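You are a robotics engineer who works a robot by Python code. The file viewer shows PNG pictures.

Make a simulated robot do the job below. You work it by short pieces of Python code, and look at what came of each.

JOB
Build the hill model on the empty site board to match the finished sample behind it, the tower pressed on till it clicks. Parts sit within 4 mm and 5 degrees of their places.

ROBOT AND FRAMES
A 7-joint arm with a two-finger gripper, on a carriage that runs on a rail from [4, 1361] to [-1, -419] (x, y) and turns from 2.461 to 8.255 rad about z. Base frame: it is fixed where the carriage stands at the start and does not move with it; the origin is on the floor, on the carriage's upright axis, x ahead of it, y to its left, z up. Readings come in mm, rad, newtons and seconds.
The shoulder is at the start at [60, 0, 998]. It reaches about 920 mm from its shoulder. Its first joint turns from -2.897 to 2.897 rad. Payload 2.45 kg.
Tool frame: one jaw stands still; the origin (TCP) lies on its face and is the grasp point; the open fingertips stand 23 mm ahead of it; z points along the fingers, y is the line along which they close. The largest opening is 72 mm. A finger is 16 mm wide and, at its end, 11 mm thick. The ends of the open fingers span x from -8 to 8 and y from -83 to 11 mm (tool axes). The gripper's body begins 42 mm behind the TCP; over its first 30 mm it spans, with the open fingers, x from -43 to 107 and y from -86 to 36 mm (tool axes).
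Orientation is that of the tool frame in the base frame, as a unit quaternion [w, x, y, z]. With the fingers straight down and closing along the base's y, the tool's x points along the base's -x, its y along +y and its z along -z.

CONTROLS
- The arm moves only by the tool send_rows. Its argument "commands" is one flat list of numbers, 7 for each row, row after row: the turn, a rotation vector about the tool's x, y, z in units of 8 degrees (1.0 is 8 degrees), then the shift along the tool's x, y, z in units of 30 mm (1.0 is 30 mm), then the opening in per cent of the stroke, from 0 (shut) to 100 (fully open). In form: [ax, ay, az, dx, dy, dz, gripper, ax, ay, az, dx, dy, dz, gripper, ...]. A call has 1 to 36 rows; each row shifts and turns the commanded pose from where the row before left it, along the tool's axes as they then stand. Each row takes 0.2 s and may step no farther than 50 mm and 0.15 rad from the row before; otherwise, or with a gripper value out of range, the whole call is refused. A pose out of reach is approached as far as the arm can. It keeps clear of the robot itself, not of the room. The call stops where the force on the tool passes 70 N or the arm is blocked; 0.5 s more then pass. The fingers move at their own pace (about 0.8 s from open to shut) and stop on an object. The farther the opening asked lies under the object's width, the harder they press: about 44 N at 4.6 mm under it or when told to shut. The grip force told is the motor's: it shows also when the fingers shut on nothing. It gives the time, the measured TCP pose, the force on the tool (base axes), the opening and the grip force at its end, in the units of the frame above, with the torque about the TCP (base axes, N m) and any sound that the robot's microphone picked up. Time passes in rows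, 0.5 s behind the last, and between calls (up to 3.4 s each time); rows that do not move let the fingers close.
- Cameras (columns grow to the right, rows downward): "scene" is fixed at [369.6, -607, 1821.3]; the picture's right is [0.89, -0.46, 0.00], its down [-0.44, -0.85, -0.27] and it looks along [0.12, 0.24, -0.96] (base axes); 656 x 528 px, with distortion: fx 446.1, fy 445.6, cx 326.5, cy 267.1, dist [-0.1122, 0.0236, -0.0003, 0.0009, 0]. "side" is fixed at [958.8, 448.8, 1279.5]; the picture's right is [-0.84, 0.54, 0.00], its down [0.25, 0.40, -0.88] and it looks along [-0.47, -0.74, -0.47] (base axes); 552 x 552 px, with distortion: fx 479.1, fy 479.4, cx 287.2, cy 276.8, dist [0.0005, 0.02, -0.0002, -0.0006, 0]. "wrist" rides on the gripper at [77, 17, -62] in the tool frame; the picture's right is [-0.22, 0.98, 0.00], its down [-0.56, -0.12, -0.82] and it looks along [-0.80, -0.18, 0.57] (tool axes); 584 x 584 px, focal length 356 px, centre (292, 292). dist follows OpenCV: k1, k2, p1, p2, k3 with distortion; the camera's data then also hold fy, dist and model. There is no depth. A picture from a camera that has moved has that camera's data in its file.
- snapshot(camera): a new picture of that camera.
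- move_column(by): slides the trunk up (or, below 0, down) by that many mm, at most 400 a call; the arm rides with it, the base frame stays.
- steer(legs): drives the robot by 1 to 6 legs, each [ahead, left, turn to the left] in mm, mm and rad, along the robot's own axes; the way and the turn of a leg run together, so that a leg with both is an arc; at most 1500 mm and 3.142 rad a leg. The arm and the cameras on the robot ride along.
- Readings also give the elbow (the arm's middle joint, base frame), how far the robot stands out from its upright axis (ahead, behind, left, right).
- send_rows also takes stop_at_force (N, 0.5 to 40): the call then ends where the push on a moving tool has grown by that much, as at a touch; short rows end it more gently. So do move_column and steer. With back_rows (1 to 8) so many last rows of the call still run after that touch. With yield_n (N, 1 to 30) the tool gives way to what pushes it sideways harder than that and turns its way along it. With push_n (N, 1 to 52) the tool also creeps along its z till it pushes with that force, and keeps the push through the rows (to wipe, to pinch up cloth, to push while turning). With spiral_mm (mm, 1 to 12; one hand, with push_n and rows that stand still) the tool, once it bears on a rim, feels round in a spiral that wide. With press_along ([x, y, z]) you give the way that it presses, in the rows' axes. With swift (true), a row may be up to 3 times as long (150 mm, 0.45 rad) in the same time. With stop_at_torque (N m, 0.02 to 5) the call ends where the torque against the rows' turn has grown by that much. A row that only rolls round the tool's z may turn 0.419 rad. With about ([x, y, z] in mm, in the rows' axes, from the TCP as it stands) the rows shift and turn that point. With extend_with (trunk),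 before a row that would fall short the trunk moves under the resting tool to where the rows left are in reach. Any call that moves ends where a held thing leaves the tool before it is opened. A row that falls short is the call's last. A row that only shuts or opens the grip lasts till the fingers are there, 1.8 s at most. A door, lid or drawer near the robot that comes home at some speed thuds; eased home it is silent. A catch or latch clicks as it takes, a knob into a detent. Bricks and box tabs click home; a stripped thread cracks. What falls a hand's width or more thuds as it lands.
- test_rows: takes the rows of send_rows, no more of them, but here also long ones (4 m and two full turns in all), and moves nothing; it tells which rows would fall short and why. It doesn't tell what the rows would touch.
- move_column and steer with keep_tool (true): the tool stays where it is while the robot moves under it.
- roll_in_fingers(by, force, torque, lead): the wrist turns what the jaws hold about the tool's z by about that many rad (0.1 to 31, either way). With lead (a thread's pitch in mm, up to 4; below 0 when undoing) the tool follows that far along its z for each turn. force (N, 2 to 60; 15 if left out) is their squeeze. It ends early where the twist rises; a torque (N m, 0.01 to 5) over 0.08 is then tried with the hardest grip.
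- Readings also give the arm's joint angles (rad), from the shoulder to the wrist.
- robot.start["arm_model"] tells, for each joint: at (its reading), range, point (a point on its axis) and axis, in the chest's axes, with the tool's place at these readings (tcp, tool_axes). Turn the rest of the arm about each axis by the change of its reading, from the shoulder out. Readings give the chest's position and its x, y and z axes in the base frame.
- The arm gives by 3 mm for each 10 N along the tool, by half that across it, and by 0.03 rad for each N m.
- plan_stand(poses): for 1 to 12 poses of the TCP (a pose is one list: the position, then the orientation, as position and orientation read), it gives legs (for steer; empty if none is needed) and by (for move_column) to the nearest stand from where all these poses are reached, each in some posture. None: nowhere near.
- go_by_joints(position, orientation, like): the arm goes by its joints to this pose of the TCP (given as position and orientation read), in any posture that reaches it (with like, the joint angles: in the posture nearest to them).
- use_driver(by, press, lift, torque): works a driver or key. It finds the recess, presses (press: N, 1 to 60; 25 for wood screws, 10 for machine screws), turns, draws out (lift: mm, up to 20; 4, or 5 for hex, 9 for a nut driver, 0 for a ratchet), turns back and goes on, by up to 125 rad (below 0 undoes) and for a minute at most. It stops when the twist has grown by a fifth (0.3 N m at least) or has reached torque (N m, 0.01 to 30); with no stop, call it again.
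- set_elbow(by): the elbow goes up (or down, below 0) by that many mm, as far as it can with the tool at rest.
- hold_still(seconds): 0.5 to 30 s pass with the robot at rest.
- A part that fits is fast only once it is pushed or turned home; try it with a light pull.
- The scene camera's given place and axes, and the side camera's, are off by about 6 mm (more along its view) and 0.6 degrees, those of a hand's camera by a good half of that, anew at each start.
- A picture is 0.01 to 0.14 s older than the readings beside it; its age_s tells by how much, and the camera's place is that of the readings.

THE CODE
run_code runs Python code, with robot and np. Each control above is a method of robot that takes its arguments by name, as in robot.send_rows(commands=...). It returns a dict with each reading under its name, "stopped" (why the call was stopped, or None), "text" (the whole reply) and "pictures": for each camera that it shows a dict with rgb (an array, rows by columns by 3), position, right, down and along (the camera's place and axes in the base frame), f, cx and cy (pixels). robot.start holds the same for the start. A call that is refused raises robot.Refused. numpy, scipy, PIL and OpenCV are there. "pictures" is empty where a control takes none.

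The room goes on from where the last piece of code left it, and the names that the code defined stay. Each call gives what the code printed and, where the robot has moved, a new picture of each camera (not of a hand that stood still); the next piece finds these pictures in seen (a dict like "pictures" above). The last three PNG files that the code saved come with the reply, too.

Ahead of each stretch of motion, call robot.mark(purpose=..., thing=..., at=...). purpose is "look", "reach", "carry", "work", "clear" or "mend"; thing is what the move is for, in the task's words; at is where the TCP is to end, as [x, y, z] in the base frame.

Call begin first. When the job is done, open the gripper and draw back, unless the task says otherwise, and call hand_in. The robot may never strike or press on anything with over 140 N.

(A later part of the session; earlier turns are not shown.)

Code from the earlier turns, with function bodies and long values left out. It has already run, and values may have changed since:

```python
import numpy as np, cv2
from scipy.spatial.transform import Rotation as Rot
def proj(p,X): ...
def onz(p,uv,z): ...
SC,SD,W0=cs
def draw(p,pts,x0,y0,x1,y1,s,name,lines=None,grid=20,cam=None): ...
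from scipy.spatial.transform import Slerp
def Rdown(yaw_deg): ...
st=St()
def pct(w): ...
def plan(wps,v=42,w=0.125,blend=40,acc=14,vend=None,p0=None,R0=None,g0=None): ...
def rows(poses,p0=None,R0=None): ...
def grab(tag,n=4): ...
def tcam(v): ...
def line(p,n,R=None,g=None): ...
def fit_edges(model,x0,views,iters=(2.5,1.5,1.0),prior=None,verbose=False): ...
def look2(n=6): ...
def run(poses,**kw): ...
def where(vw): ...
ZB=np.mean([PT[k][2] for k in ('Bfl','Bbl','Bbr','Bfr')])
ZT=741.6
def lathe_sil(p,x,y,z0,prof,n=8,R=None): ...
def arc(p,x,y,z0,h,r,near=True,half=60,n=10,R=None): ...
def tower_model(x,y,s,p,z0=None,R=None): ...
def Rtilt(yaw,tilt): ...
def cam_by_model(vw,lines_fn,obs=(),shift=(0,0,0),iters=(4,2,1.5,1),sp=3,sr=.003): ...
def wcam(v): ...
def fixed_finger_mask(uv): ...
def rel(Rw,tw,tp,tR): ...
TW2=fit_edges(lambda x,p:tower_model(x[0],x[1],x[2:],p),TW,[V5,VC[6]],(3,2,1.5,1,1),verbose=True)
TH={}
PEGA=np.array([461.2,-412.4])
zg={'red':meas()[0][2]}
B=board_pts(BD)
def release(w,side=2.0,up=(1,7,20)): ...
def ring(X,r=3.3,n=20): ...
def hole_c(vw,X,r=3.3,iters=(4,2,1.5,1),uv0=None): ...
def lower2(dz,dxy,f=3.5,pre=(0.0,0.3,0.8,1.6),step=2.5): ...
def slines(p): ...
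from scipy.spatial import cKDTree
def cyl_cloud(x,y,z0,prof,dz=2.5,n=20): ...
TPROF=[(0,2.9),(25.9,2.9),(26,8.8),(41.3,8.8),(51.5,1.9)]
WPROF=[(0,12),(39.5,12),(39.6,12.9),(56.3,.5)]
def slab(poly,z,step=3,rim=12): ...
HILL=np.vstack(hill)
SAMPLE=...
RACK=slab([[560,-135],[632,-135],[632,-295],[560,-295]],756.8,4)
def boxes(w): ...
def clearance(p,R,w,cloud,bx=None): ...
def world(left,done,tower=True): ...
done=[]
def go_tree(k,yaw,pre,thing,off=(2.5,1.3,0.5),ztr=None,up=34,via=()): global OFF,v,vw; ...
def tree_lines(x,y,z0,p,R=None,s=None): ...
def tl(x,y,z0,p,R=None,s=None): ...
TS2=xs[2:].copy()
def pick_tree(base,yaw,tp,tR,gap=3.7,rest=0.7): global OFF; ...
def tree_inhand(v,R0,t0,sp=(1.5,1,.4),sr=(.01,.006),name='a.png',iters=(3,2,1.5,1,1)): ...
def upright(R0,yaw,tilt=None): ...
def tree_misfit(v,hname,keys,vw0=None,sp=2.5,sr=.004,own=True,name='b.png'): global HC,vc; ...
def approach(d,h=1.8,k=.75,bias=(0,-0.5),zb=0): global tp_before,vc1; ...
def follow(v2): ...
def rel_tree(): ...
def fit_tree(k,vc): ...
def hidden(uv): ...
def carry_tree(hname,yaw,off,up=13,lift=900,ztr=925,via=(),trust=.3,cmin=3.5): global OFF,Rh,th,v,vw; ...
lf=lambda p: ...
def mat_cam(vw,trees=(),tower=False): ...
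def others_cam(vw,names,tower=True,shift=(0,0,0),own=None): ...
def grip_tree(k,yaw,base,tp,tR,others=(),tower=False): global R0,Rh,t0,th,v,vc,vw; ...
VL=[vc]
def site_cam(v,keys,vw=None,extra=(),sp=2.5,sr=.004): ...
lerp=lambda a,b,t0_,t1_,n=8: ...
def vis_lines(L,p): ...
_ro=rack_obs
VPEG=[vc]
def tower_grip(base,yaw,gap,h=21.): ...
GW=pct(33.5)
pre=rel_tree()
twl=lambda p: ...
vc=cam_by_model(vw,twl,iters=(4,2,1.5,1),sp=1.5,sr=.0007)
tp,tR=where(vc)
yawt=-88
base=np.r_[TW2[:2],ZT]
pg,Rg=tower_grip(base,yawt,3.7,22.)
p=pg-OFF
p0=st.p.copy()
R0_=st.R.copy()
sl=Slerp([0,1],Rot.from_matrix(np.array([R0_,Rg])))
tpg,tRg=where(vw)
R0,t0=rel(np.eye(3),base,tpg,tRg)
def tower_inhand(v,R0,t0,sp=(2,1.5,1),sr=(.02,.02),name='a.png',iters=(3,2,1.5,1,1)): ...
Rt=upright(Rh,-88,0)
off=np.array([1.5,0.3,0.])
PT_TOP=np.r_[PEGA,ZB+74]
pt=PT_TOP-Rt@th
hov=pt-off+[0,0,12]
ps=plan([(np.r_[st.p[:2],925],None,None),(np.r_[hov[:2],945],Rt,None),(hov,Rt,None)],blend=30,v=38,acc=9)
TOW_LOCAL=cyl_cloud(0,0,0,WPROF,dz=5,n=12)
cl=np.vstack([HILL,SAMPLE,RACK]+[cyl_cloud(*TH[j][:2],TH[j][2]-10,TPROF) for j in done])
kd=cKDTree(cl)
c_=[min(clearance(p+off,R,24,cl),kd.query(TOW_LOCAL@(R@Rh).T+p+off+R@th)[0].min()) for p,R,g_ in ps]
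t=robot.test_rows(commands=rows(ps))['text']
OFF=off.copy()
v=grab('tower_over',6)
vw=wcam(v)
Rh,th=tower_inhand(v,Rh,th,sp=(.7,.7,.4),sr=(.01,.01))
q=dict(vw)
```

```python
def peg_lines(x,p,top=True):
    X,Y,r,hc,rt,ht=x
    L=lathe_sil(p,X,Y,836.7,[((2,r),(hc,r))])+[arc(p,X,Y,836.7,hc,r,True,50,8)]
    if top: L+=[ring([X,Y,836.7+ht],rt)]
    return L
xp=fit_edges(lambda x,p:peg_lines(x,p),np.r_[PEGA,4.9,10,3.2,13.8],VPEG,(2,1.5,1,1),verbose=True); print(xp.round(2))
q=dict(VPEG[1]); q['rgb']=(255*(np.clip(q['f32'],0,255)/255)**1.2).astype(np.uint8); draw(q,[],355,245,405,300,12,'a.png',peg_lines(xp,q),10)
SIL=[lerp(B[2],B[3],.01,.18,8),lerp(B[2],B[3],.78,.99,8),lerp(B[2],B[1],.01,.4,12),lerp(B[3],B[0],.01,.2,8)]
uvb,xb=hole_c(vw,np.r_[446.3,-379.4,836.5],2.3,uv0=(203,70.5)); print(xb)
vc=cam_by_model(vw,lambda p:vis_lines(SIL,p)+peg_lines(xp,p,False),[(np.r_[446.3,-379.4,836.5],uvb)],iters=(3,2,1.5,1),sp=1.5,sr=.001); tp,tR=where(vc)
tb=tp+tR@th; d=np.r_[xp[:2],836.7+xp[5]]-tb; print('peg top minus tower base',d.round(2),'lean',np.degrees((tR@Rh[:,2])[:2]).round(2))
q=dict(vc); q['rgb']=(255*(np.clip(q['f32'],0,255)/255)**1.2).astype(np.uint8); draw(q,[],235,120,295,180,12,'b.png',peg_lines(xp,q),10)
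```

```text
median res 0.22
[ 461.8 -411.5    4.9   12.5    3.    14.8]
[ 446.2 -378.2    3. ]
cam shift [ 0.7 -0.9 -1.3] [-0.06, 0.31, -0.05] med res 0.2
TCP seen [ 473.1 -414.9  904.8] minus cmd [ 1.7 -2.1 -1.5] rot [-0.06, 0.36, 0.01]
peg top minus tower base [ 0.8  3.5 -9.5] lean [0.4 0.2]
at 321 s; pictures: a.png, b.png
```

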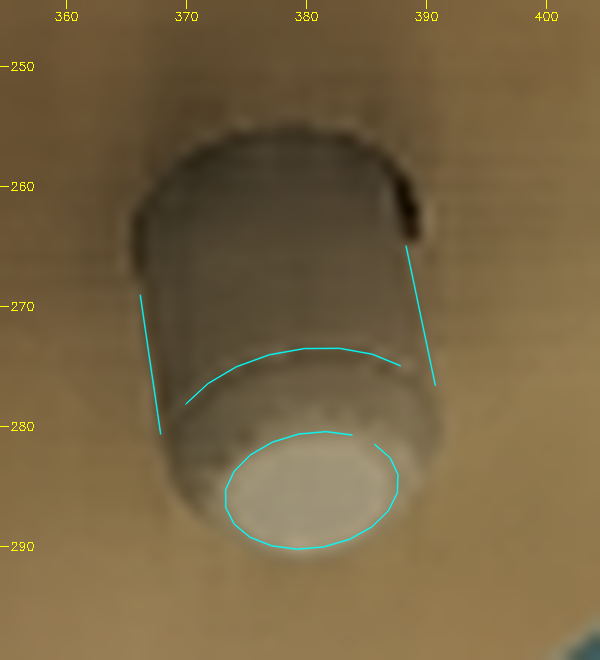

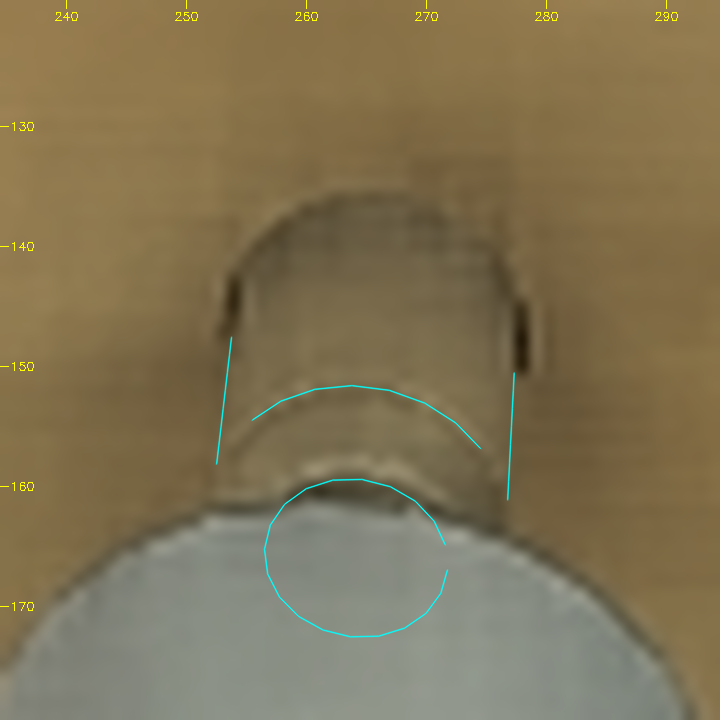

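```python
def peg_lines2(x,p,top=True):
    X,Y,r,hc,rt,rb=x
    L=lathe_sil(p,X,Y,836.7,[((2,r),(hc,r))])+[arc(p,X,Y,836.7,hc,r,True,50,8),arc(p,X,Y,836.7,0,rb,True,50,8)]
    L+=[ring([X,Y,850.6],rt)] if top else [arc(p,X,Y,836.7,13.9,rt,True,35,5)]
    return L
xp2=fit_edges(lambda x,p:peg_lines2(x,p),np.r_[PEGA,4.9,11.5,3.0,5.1],VPEG,(2,1.5,1,1),verbose=True); print(xp2.round(2))
vc=cam_by_model(vw,lambda p:vis_lines(SIL,p)+peg_lines2(xp2,p,False)[:4],[(np.r_[446.3,-379.4,836.5],uvb)],iters=(3,2,1.5,1),sp=1.5,sr=.001); tp,tR=where(vc)
tb=tp+tR@th; d=np.r_[xp2[:2],850.6]-tb; print('peg top minus tower base',d.round(2),'lean',np.degrees((tR@Rh[:,2])[:2]).round(2), proj(vc,np.r_[446.3,-379.4,836.5])[0]-uvb)
q=dict(vc); q['rgb']=(255*(np.clip(q['f32'],0,255)/255)**1.2).astype(np.uint8); draw(q,[],235,120,295,180,12,'b.png',peg_lines2(xp2,q),10)
sc,sd=look2(6)
draw(sd,[np.r_[xp2[:2],850.6],tb],240,205,290,260,14,'a.png',tower_model(tb[0],tb[1],TW2[2:],sd,tb[2])[:2]+peg_lines2(xp2,sd)[:2],10)
```

```text
median res 0.19
[ 461.  -412.     4.9   12.6    3.     5.1]
cam shift [-0.6 -0.7 -0.4] [-0.0, 0.01, 0.02] med res 0.18
TCP seen [ 472.2 -414.8  905.5] minus cmd [ 0.8 -1.9 -0.8] rot [0.0, 0.06, 0.07]
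peg top minus tower base [  0.6   2.7 -11. ] lean [0.1 0.2] [2.2 1.5]
at 321 s; pictures: b.png, a.png
```

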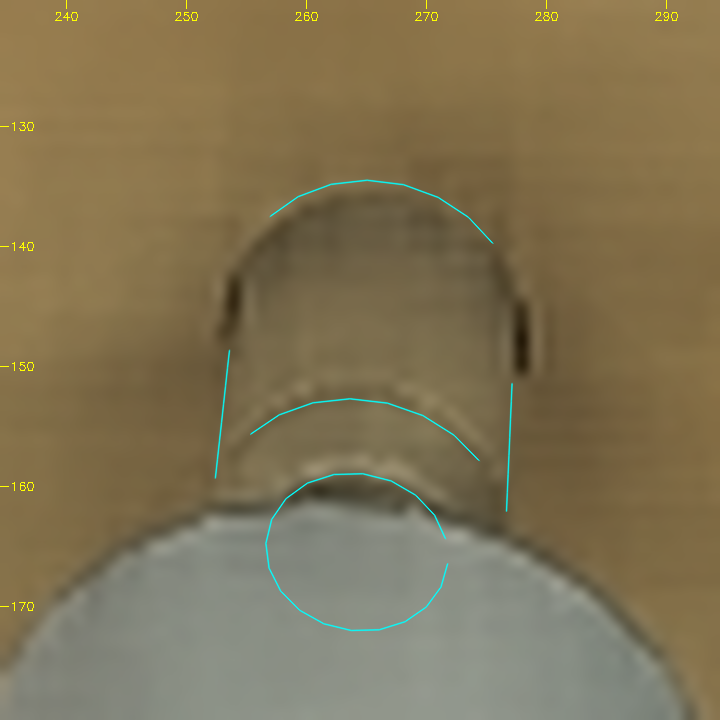

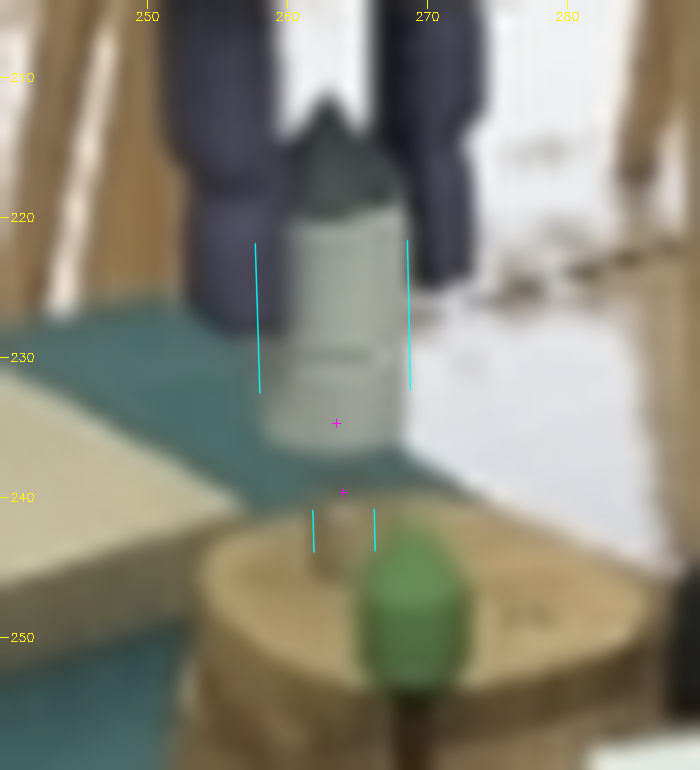

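```python
tp_before=v['tp'].copy(); vc1=vc
r=run(line(st.p+[0.4,1.9,-10.0],3),stop_at_force=3)
v2=grab('tower_b',6)
def tower_misfit(v2):
    global vc
    vw2=follow(v2); uvb,xb=hole_c(vw2,np.r_[445.9,-378.6,836.5],3.0)
    vc=cam_by_model(vw2,lambda p:vis_lines(SIL,p),[(PB,uvb)]*2,iters=(4,2,1.5,1),sp=1.5,sr=.0007); tp,tR=where(vc)
    R_,t_=tower_inhand(v2,Rh,th,sp=(.7,.7,.7),sr=(.01,.01),name=None)
    tb=tp+tR@t_; d=np.r_[xp2[:2],850.6]-tb; print('peg top minus tower base',d.round(2),'lean',np.degrees((tR@R_[:,2])[:2]).round(2))
    q=dict(vc); q['rgb']=(255*(np.clip(q['f32'],0,255)/255)**1.0).astype(np.uint8); draw(q,[],220,135,310,210,9,'b.png',peg_lines2(xp2,q)[3:4]+[ring(np.r_[xp2[:2],836.7],12,40)],10); return d
PB=onz(vc1,np.array([uvb]),836.5).ravel()[:3]; print(PB)
d=tower_misfit(v2)
```

```text
t 322.4 pos [ 471.4 -412.   895. ] err [-0.4 -1.1 -1.3] rot err [0.01, 0.1, -0.05] w 23.9 gf 43.7 F [0.3, 0.8, -0.3] T [0.03, -0.01, 0.01] stopped None
   > joints allow a turn about the tool's z of: [4.189, -4.712]
[ 445.7 -378.8  836.5]
cam shift [-0.8  0.7 -0.4] [-0.61, -0.11, 0.02] med res 0.25
TCP seen [ 472.7 -410.   895.8] minus cmd [ 0.9  0.9 -0.5] rot [-0.61, -0.05, 0.09]
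median res 0.08
shift [0.01, 0.02, 0.01] [-0.09, 0.08] base in tool [0.22, -11.67, 43.88]
peg top minus tower base [-0.1 -1.7 -1.3] lean [-0.1  0.7]
at 322 s; pictures: scene, wrist, side, b.png
```

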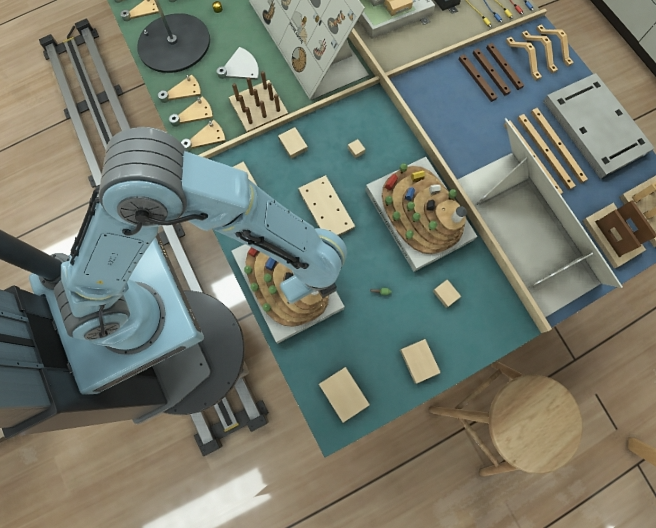

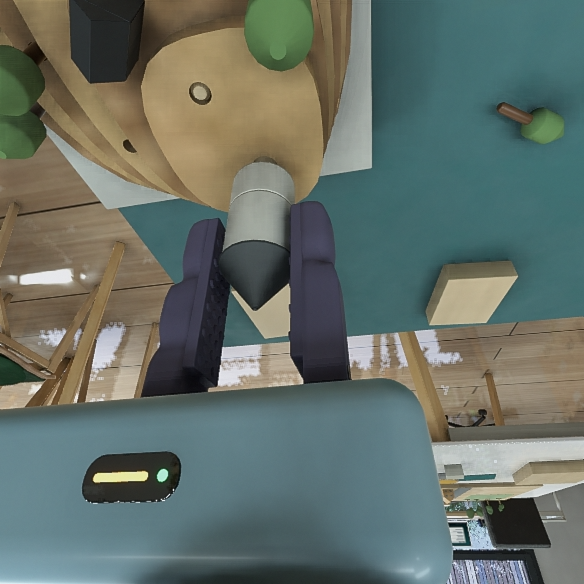

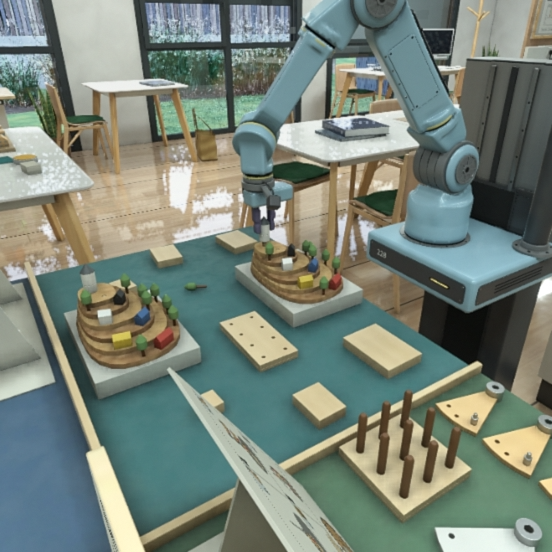

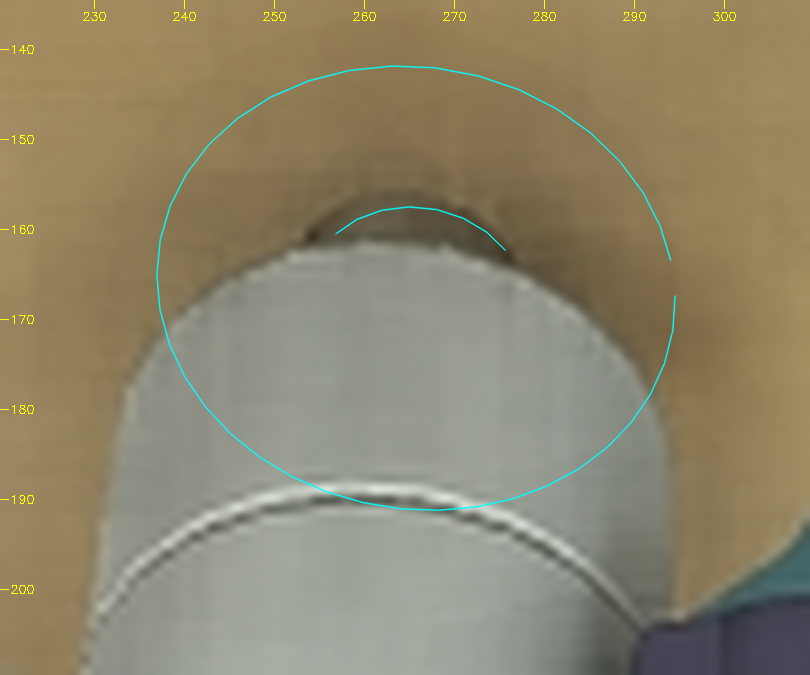

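```python
robot.mark(purpose='work',thing='tower',at=[float(st.p[0]+1),float(st.p[1]),float(836.7+43.9)])
r=lower2(16.5,(-0.5,0),f=6,pre=(0.8,2.0,3.5,5.0),step=2.2)
print(r['text'])
v3=grab('tower_c',5)
SIL=[lerp(B[2],B[3],.01,.18,8),lerp(B[2],B[3],.82,.99,8),lerp(B[2],B[1],.01,.4,12),lerp(B[3],B[0],.01,.1,6)]
d=tower_misfit(v3)
```

```text
t 325.1 pos [ 470.3 -413.1  882.2] err [-1.5 -1.7  0. ] rot err [0.01, 0.1, 0.11] w 23.9 gf 43.7 F [-1.0, -0.4, -0.4] T [-0.02, -0.03, 0.02] stopped stopped in row 10: the force on the tool changed by as much as was asked; the commanded pose now lies on the row's line, as far along as the tool got
   > joints allow a turn about the tool's z of: [4.189, -4.712]
   > heard: snap
   > stopped in row 10: the force on the tool changed by as much as was asked; the commanded pose now lies on the row's line, as far along as the tool got
time_s: 325.1
position: [470.3, -413.1, 882.2]
orientation: [-0.003, 0.694, 0.72, 0.002]
contact_force: [-1.0, -0.4, -0.4]
torque: [-0.02, -0.03, 0.02]
width: 23.9
grasp_force: 43.7
joint angles: [0.04, 0.571, -0.38, 2.079, 0.227, 0.656, 0.66]
elbow: [309.2, -294.3, 1318.6]
joints allow a turn about the tool's z of: [4.189, -4.712]
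trunk travel left (down, up): [-480.0, 110.0]
robot x, y, heading: [-0.8, -269.2, -0.004]
stands out: [537.0, 228.0, 1842.0, 359.0]
chest position: [-0.4, -271.6, 996.8]
chest axes: [[1.0, -0.0015, 0.0], [0.0015, 1.0, 0.0], [0.0, 0.0, 1.0]]
heard: snap
stopped in row 10: the force on the tool changed by as much as was asked; the commanded pose now lies on the row's line, as far along as the tool got
cam shift [-0.3 -0.1 -0. ] [-0.25, -0.12, 0.07] med res 0.23
TCP seen [ 472.2 -411.4  882.8] minus cmd [ 0.4 -0.   0.6] rot [-0.25, -0.06, 0.13]
median res 0.08
shift [0.02, 0.01, 0.0] [-0.06, 0.0] base in tool [0.18, -11.7, 43.87]
peg top minus tower base [ 0.4 -0.4 11.7] lean [-0.   0.4]
at 325 s; pictures: scene, wrist, side, b.png
```

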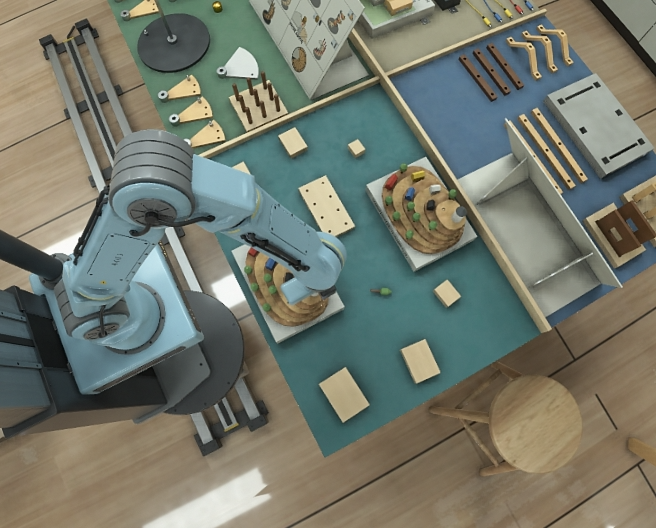

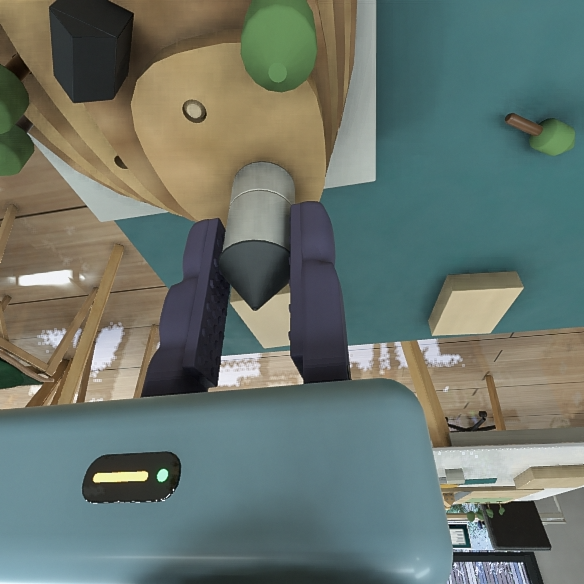

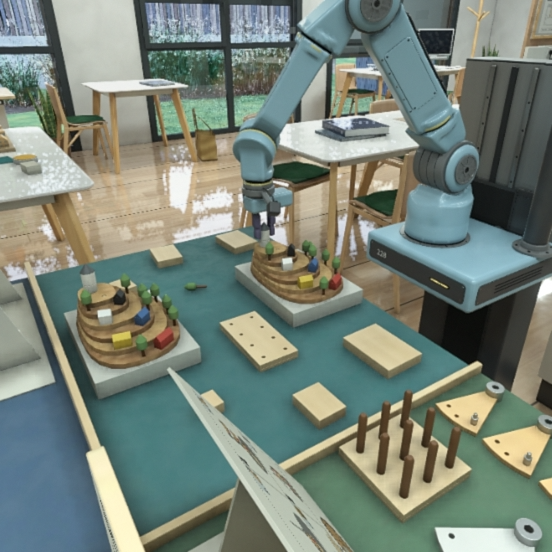

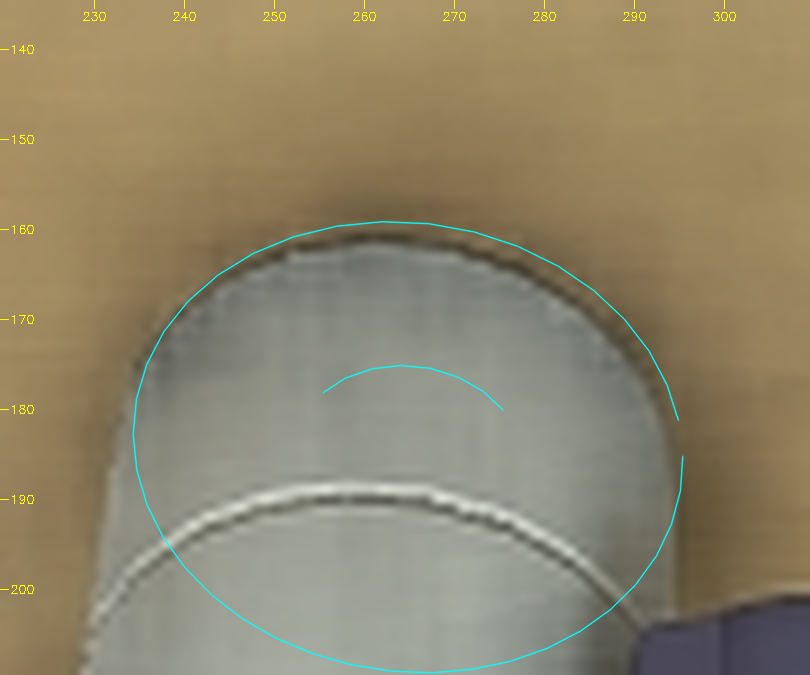

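```python
ps=[(st.p-[0,0,z],st.R,st.g) for z in np.arange(1.2,9.7,1.2)]
r=run(ps,stop_at_force=20)
print(r['text'])
v3=grab('tower_d',5)
d=tower_misfit(v3)
```

```text
t 327.1 pos [ 470.3 -413.1  882.2] err [-1.5 -1.7  0. ] rot err [0.01, 0.1, 0.11] w 23.9 gf 44.0 F [-1.1, -0.5, -0.1] T [-0.02, 0.02, -0.02] stopped stopped in row 8: the force on the tool changed by as much as was asked; the commanded pose now lies on the row's line, as far along as the tool got
   > joints allow a turn about the tool's z of: [4.189, -4.887]
   > stopped in row 8: the force on the tool changed by as much as was asked; the commanded pose now lies on the row's line, as far along as the tool got
time_s: 327.1
position: [470.3, -413.1, 882.2]
orientation: [-0.003, 0.694, 0.72, 0.002]
contact_force: [-1.1, -0.5, -0.1]
torque: [-0.02, 0.02, -0.02]
width: 23.9
grasp_force: 44.0
joint angles: [0.038, 0.571, -0.382, 2.079, 0.225, 0.658, 0.66]
elbow: [309.2, -294.3, 1318.6]
joints allow a turn about the tool's z of: [4.189, -4.887]
trunk travel left (down, up): [-480.0, 110.0]
robot x, y, heading: [-0.8, -269.2, -0.004]
stands out: [537.0, 228.0, 1842.0, 359.0]
chest position: [-0.3, -271.6, 996.6]
chest axes: [[1.0, -0.0015, 0.0], [0.0015, 1.0, 0.0], [0.0, 0.0, 1.0]]
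stopped in row 8: the force on the tool changed by as much as was asked; the commanded pose now lies on the row's line, as far along as the tool got
cam shift [-0.3 -0.2  0.2] [-0.19, -0.12, 0.06] med res 0.26
TCP seen [ 472.2 -411.5  882.9] minus cmd [ 0.4 -0.1  0.7] rot [-0.19, -0.05, 0.13]
median res 0.07
shift [0.1, 0.04, -0.03] [-0.09, -0.16] base in tool [0.14, -11.66, 43.84]
peg top minus tower base [ 0.4 -0.4 11.5] lean [-0.1  0.5]
at 327 s; pictures: scene, wrist, side, b.png
```

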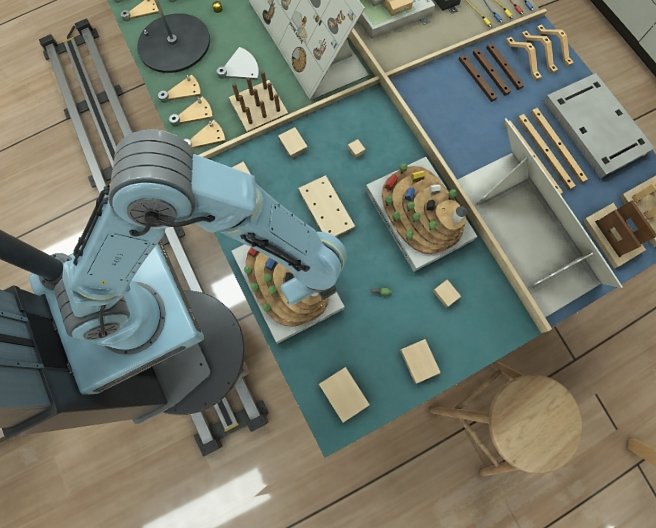

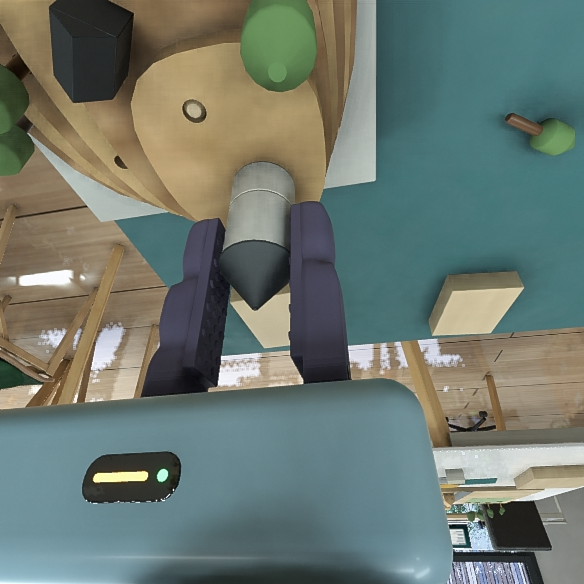

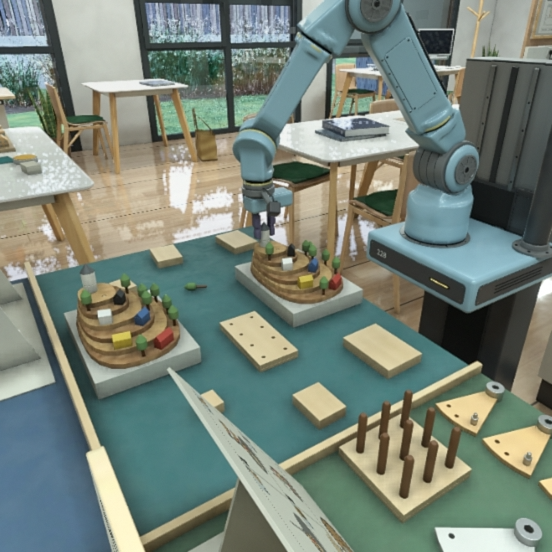

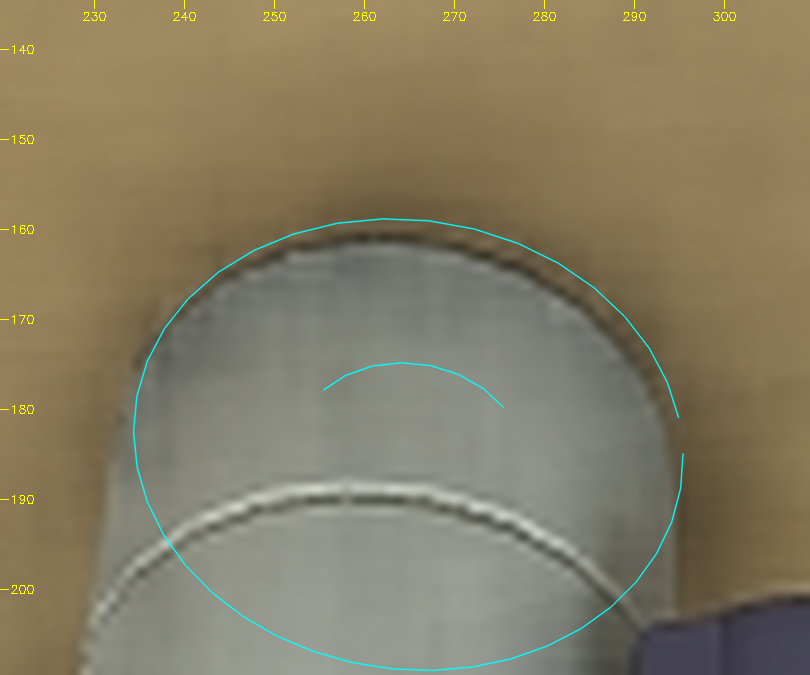

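```python
p_home=st.p.copy()
ps=[(st.p+[0,0,z],st.R,st.g) for z in np.arange(0.3,3.01,0.3)]
r=run(ps,stop_at_force=2.5)
print(r['text']); print(st.p-p_home)
v3=grab('tower_e',5)
d=tower_misfit(v3)
```

```text
t 328.5 pos [ 470.3 -413.2  882.2] err [-1.5 -1.8  0. ] rot err [0.01, 0.1, 0.11] w 23.9 gf 43.7 F [0.4, -0.1, -1.1] T [-0.01, 0.02, 0.05] stopped stopped in row 4: the force on the tool changed by as much as was asked; the commanded pose now lies on the row's line, as far along as the tool got
   > joints allow a turn about the tool's z of: [4.189, -4.712]
   > stopped in row 4: the force on the tool changed by as much as was asked; the commanded pose now lies on the row's line, as far along as the tool got
time_s: 328.5
position: [470.3, -413.2, 882.2]
orientation: [-0.003, 0.694, 0.72, 0.002]
contact_force: [0.4, -0.1, -1.1]
torque: [-0.01, 0.02, 0.05]
width: 23.9
grasp_force: 43.7
joint angles: [0.04, 0.571, -0.382, 2.079, 0.225, 0.658, 0.66]
elbow: [309.2, -294.3, 1318.6]
joints allow a turn about the tool's z of: [4.189, -4.712]
trunk travel left (down, up): [-480.0, 110.0]
robot x, y, heading: [-0.8, -269.2, -0.004]
stands out: [537.0, 228.0, 1842.0, 359.0]
chest position: [-0.3, -271.6, 996.9]
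chest axes: [[1.0, -0.0015, 0.0], [0.0015, 1.0, 0.0], [0.0, 0.0, 1.0]]
stopped in row 4: the force on the tool changed by as much as was asked; the commanded pose now lies on the row's line, as far along as the tool got
[0. 0. 0.]
cam shift [-0.3  0.6 -0.2] [-0.4, -0.1, 0.08] med res 0.24
TCP seen [ 472.2 -411.   882.8] minus cmd [0.4 0.4 0.6] rot [-0.4, -0.03, 0.15]
median res 0.07
shift [0.12, 0.04, 0.01] [-0.18, -0.15] base in tool [0.18, -11.6, 43.87]
peg top minus tower base [ 0.4 -0.7 11.7] lean [-0.1  0.7]
at 328 s; pictures: scene, wrist, side, b.png
```

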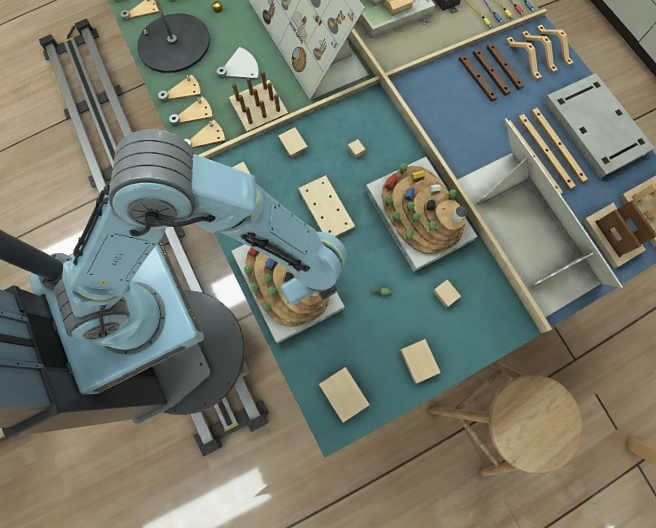

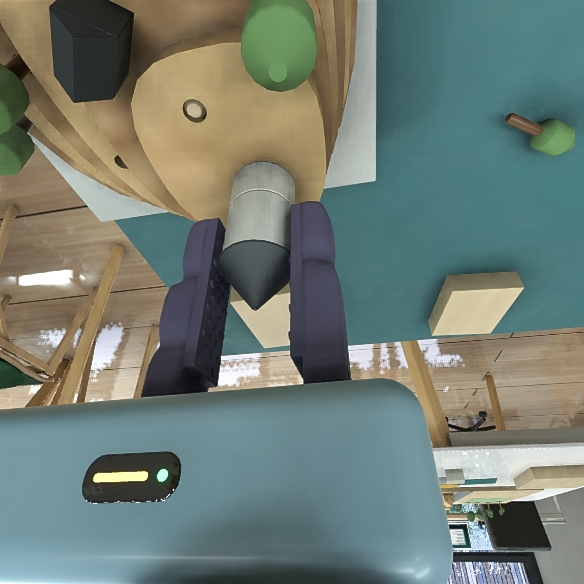

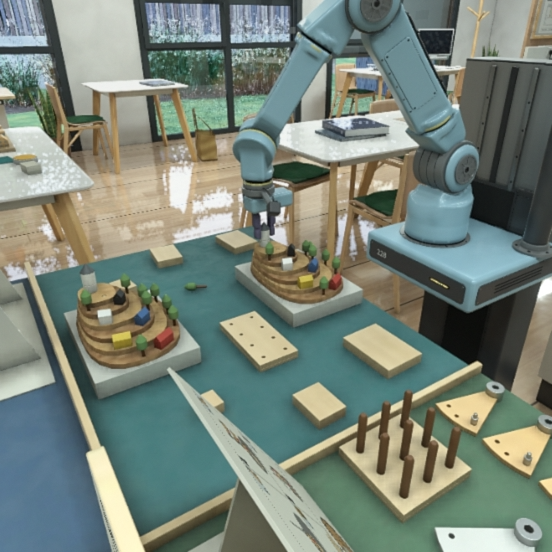

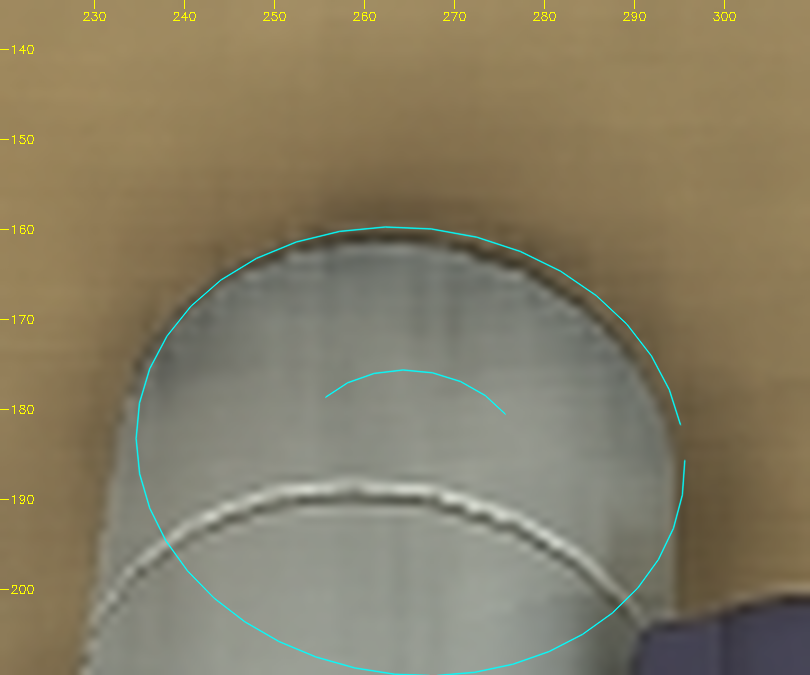

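```python
def lying_R(az,el=0.):
    a=np.array([np.cos(az)*np.cos(el),np.sin(az)*np.cos(el),np.sin(el)]); y=np.array([-np.sin(az),np.cos(az),0]); return np.c_[np.cross(y,a),y,a]
def side_lines(t,R,p):
    rt,rc,h1,h2,h3,r3=TS2
    return lathe_sil(p,t[0],t[1],t[2],[((0,rt),(22,rt)),((h1,rc-.1),(h2,rc-.1)),((h2,rc-.1),(h3,r3))],R=R)
def endcap(t,R,p,h,r,sgn):
    """outline of the end at height h: the half of its rim that points away from the body in the picture"""
    a=np.linspace(0,2*np.pi,36,endpoint=False); X=np.c_[r*np.cos(a),r*np.sin(a),np.full(36,h)]@R.T+t
    u=proj(p,np.array([t+R[:,2]*h,t+R[:,2]*(h+sgn)])); e=u[1]-u[0]; k=int(np.argmax(proj(p,X)@e)); return X[(k+np.arange(-4,5,2))%36]
def ly_model(x,p,tip=True):
    R=lying_R(x[2],x[4]); t=np.r_[x[:2],x[3]]-R[:,2]*34.3
    return side_lines(t,R,p)+[endcap(t,R,p,0,2.2,-1)]+([endcap(t,R,p,TS2[4],TS2[5],1)] if tip else [])
VV=[VL[0],VL[1],VL[2]]
x0=np.array([618.5,-473.2,np.radians(-32.3),ZT+8.8,0])
xl=fit_edges(ly_model,x0,VV,(4,2.5,1.5,1),prior=lambda x:np.array([(x[3]-ZT-8.7)*1.]),verbose=True); print(xl[:2].round(2),np.degrees(xl[2]).round(2),(xl[3]-ZT).round(2),np.degrees(xl[4]).round(2))
for i,nm in ((0,'a.png'),(1,'b.png'),(2,'c.png')):
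    q=dict(VV[i]); q['rgb']=(255*(np.clip(q['f32'],0,255)/255)**0.7).astype(np.uint8); u=proj(q,np.r_[xl[:2],xl[3]]-lying_R(xl[2])[:,2]*9)[0].astype(int)
    draw(q,[],max(0,u[0]-60),u[1]-65,u[0]+60,u[1]+65,6,nm,ly_model(xl,q),20)
```

```text
median res 0.29
[ 619.5 -474.3] -31.8 8.5 -0.01
at 328 s; pictures: a.png, b.png, c.png
```

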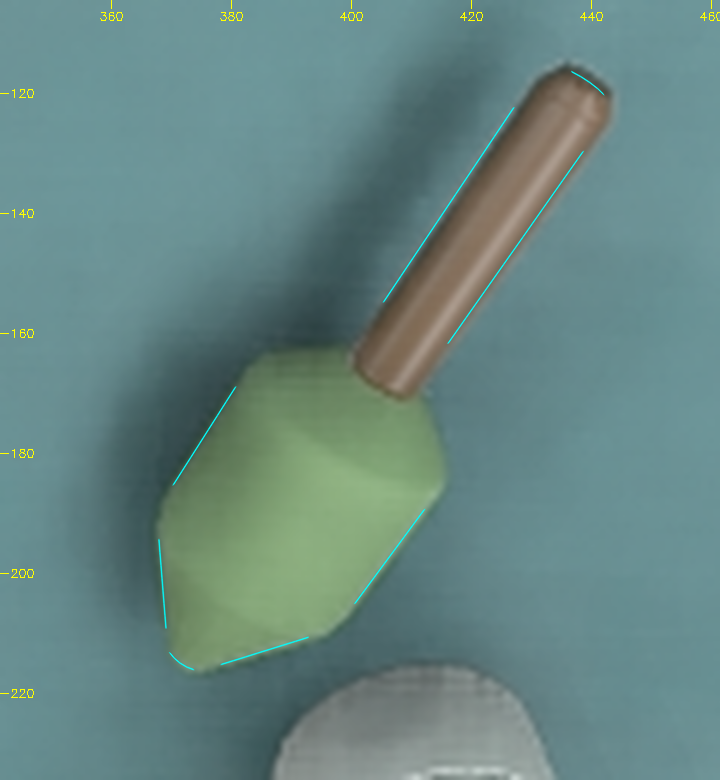

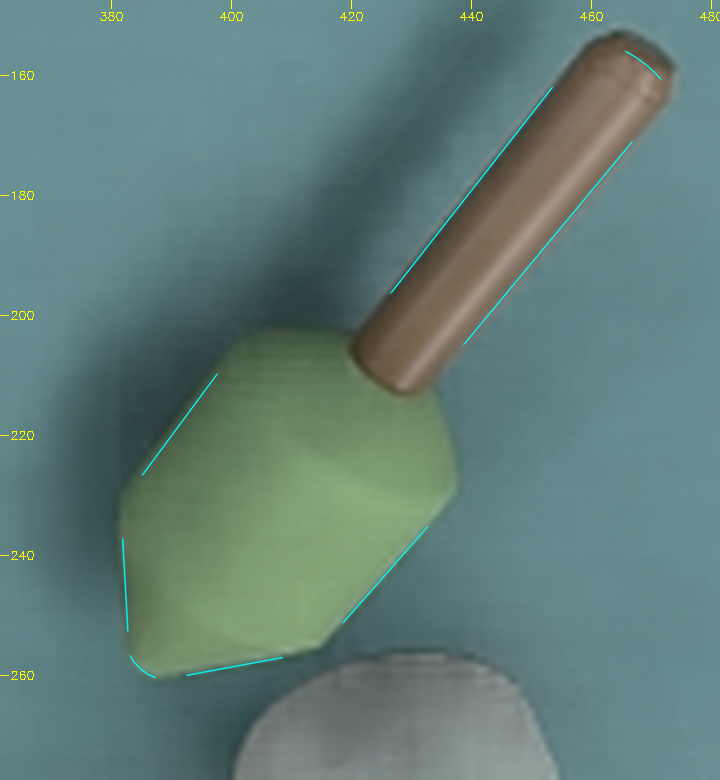

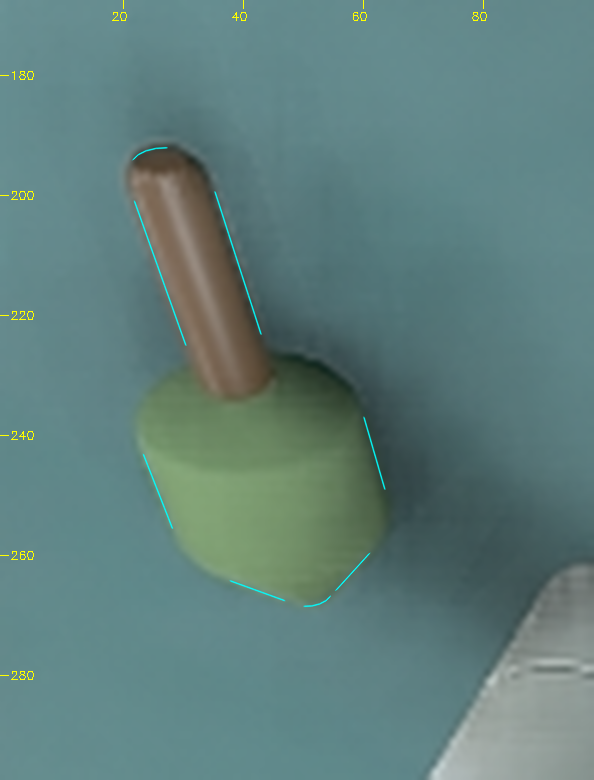

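```python
ris=[[(319,383),(345,367),(369,404),(343,422)],[(400,350),(426,339),(440,371),(414,383)],[(434,289),(448,279),(461,296),(446,307)]]
RIS=np.vstack([slab(onz(SC,np.array(q_,float),761.)[:,:2],761,5) for q_ in ris]); print([onz(SC,np.array(q_,float),761.)[:,:2].round(0).tolist() for q_ in ris])
MAT=slab([[290,-760],[900,-760],[900,-100],[290,-100]],ZT,12)
CL=np.vstack([world([],done,False),RIS])
yl=np.degrees(xl[2])-180; crown=np.r_[xl[:2],ZT+8.6]
def ly_grip(gap,tilt=0,hz=2.6):
    R=Rtilt(yl,tilt); return crown+R[:,1]*(8.8+gap)-R[:,2]*(23-(8.6-hz)),R
pg,Rg=ly_grip(3.5); print(pg,'pick clearance',clearance(pg,Rg,25,CL))
Rw7=lying_R(xl[2]); tw7=crown-Rw7[:,2]*34.3
R0,t0=rel(Rw7,tw7,ly_grip(-1)[0],Rg); print(t0)
for yp in (-70,-80,-90,-100,-110,-120,-130,-140,-150):
    Rt=Rtilt(yp,90); pt=TH['P4t1']-Rt@t0
    t=robot.test_rows(commands=rows([(st.p+[0,0,60],st.R,40.),(pg+[0,0,110],Rg,40.),(pg,Rg,40.),(pg+[0,0,120],Rg,40.),(pt+[0,-30,60],Rt,40.),(pt-[0,0,10],Rt,40.)]))['text']
    print(yp,round(clearance(pt-[0,0,10],Rt,16.5,CL),1),round(clearance(pt-[0,0,9]+Rt[:,1]*3,Rt,24.5,CL),1),(pt-Rt[:,2]*182).round(0),t)
```

```text
[[[378.0, -595.0], [448.0, -591.0], [457.0, -690.0], [386.0, -697.0]], [[581.0, -616.0], [648.0, -623.0], [639.0, -703.0], [572.0, -698.0]], [[728.0, -528.0], [772.0, -523.0], [778.0, -574.0], [731.0, -580.0]]]
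[ 613.  -484.7  767.2] pick clearance 30.22913070482305
[-34.3  -7.8  17. ]
-70 -6.7 -5.7 [ 475. -588.  851.] every row is in reach
-80 -3.1 -4.2 [ 442. -598.  851.] every row is in reach
-90 0.4 0.2 [ 407. -603.  851.] every row is in reach
-100 3.3 1.6 [ 373. -601.  851.] every row is in reach
-110 3.3 1.8 [ 339. -593.  851.] every row is in reach
-120 5.0 2.6 [ 307. -580.  851.] every row is in reach
-130 5.3 3.9 [ 278. -561.  851.] every row is in reach
-140 5.3 6.1 [ 252. -538.  851.] every row is in reach
-150 5.3 3.9 [ 231. -510.  851.] every row is in reach
at 328 s; pictures: scene, wrist, side
```

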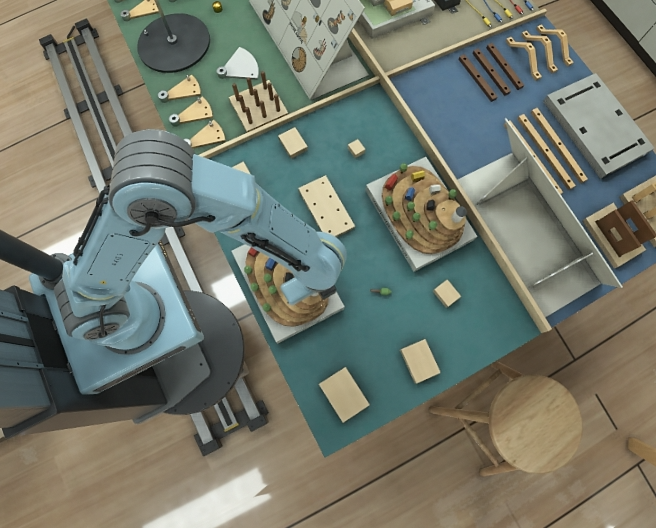

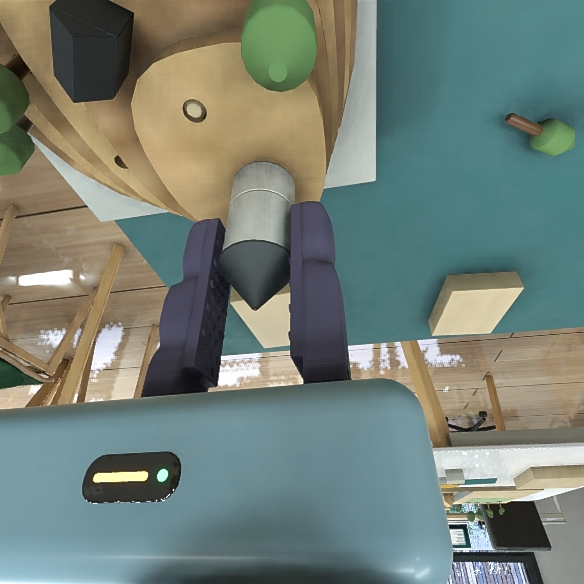

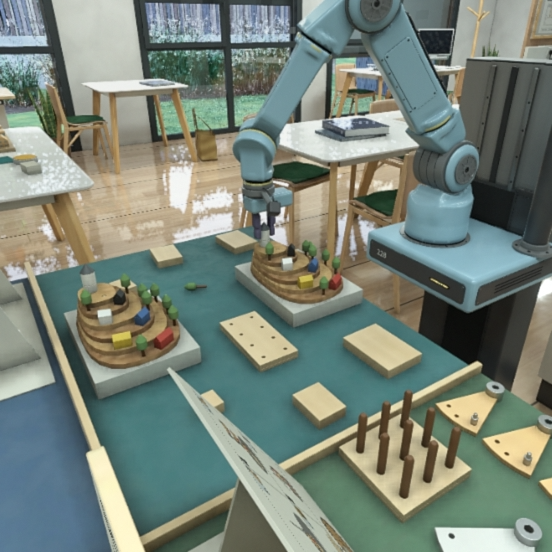

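```python
off=np.array([1.0,1.0,0.]); GL=pct(26.)
pre=release(32.5,side=3.6,up=(1,9,26,50))
pg,Rg=ly_grip(4.0); hov=pg-off+[0,0,32]
ps=plan([(pre[-1][0]+[14,-6,14],None,None),(hov+[-6,3,85],Rg,GL),(hov,Rg,GL)],p0=pre[-1][0],R0=pre[-1][1],g0=pre[-1][2],blend=30,v=38,acc=9)
c_=[clearance(p+off,R,30,CL) for p,R,g_ in ps]; t=robot.test_rows(commands=rows(pre+ps))['text']
print(t,len(ps),np.round(c_).astype(int).tolist()); assert 'every row' in t and min(c_)>8
robot.mark(purpose='clear',thing='tower',at=[float(a) for a in pre[-1][0]]); run(pre)
robot.mark(purpose='mend',thing='fallen tree',at=[float(a) for a in pg]); run(ps); OFF=off.copy()
v=grab('t7_hover',6); vw=wcam(v); print(st.last['joint angles'],st.last['elbow'])
q=dict(vw); q['rgb']=(255*(np.clip(q['f32'],0,255)/255)**0.7).astype(np.uint8); draw(q,[],200,120,340,290,6,'a.png',ly_model(xl,q),10)
sc,sd=look2(8)
tw=lambda X,Y,z0:(lambda p:tower_model(X,Y,TW2[2:],p,z0))
draw(sd,[],240,200,290,260,14,'b.png',tower_model(461.1,-412.2,TW2[2:],sd,836.7),10)
draw(sd,[],62,255,112,315,14,'c.png',tower_model(461.1+378.8,-412.2+1.2,TW2[2:],sd,836.7),10)
```

```text
every row is in reach 24 [23, 29, 28, 25, 22, 21, 24, 28, 33, 39, 47, 56, 67, 76, 84, 93, 100, 95, 94, 91, 74, 64, 56, 53]
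t 330.2 pos [ 474.6 -413.4  930.6] err [-0.8 -2.1 -1.6] rot err [0.01, 0.1, 0.11] w 32.4 gf 0.1 F [0.1, -0.1, 0.1] T [-0.01, -0.01, 0.01] stopped None
   > joints allow a turn about the tool's z of: [4.189, -4.712]
t 335.5 pos [ 610.7 -488.6  796.8] err [-1.  -2.4 -2.4] rot err [0.14, 0.08, 0.0] w 25.5 gf 0.0 F [0.0, 0.3, 0.9] T [0.02, 0.02, -0.02] stopped None
   > joints allow a turn about the tool's z of: [1.571, -6.283]
[-0.113, 1.162, -0.89, 1.478, 0.688, 1.178, 2.323] [442.7, -256.5, 1134.9]
at 335 s; pictures: scene, wrist, side, a.png, b.png, c.png
```

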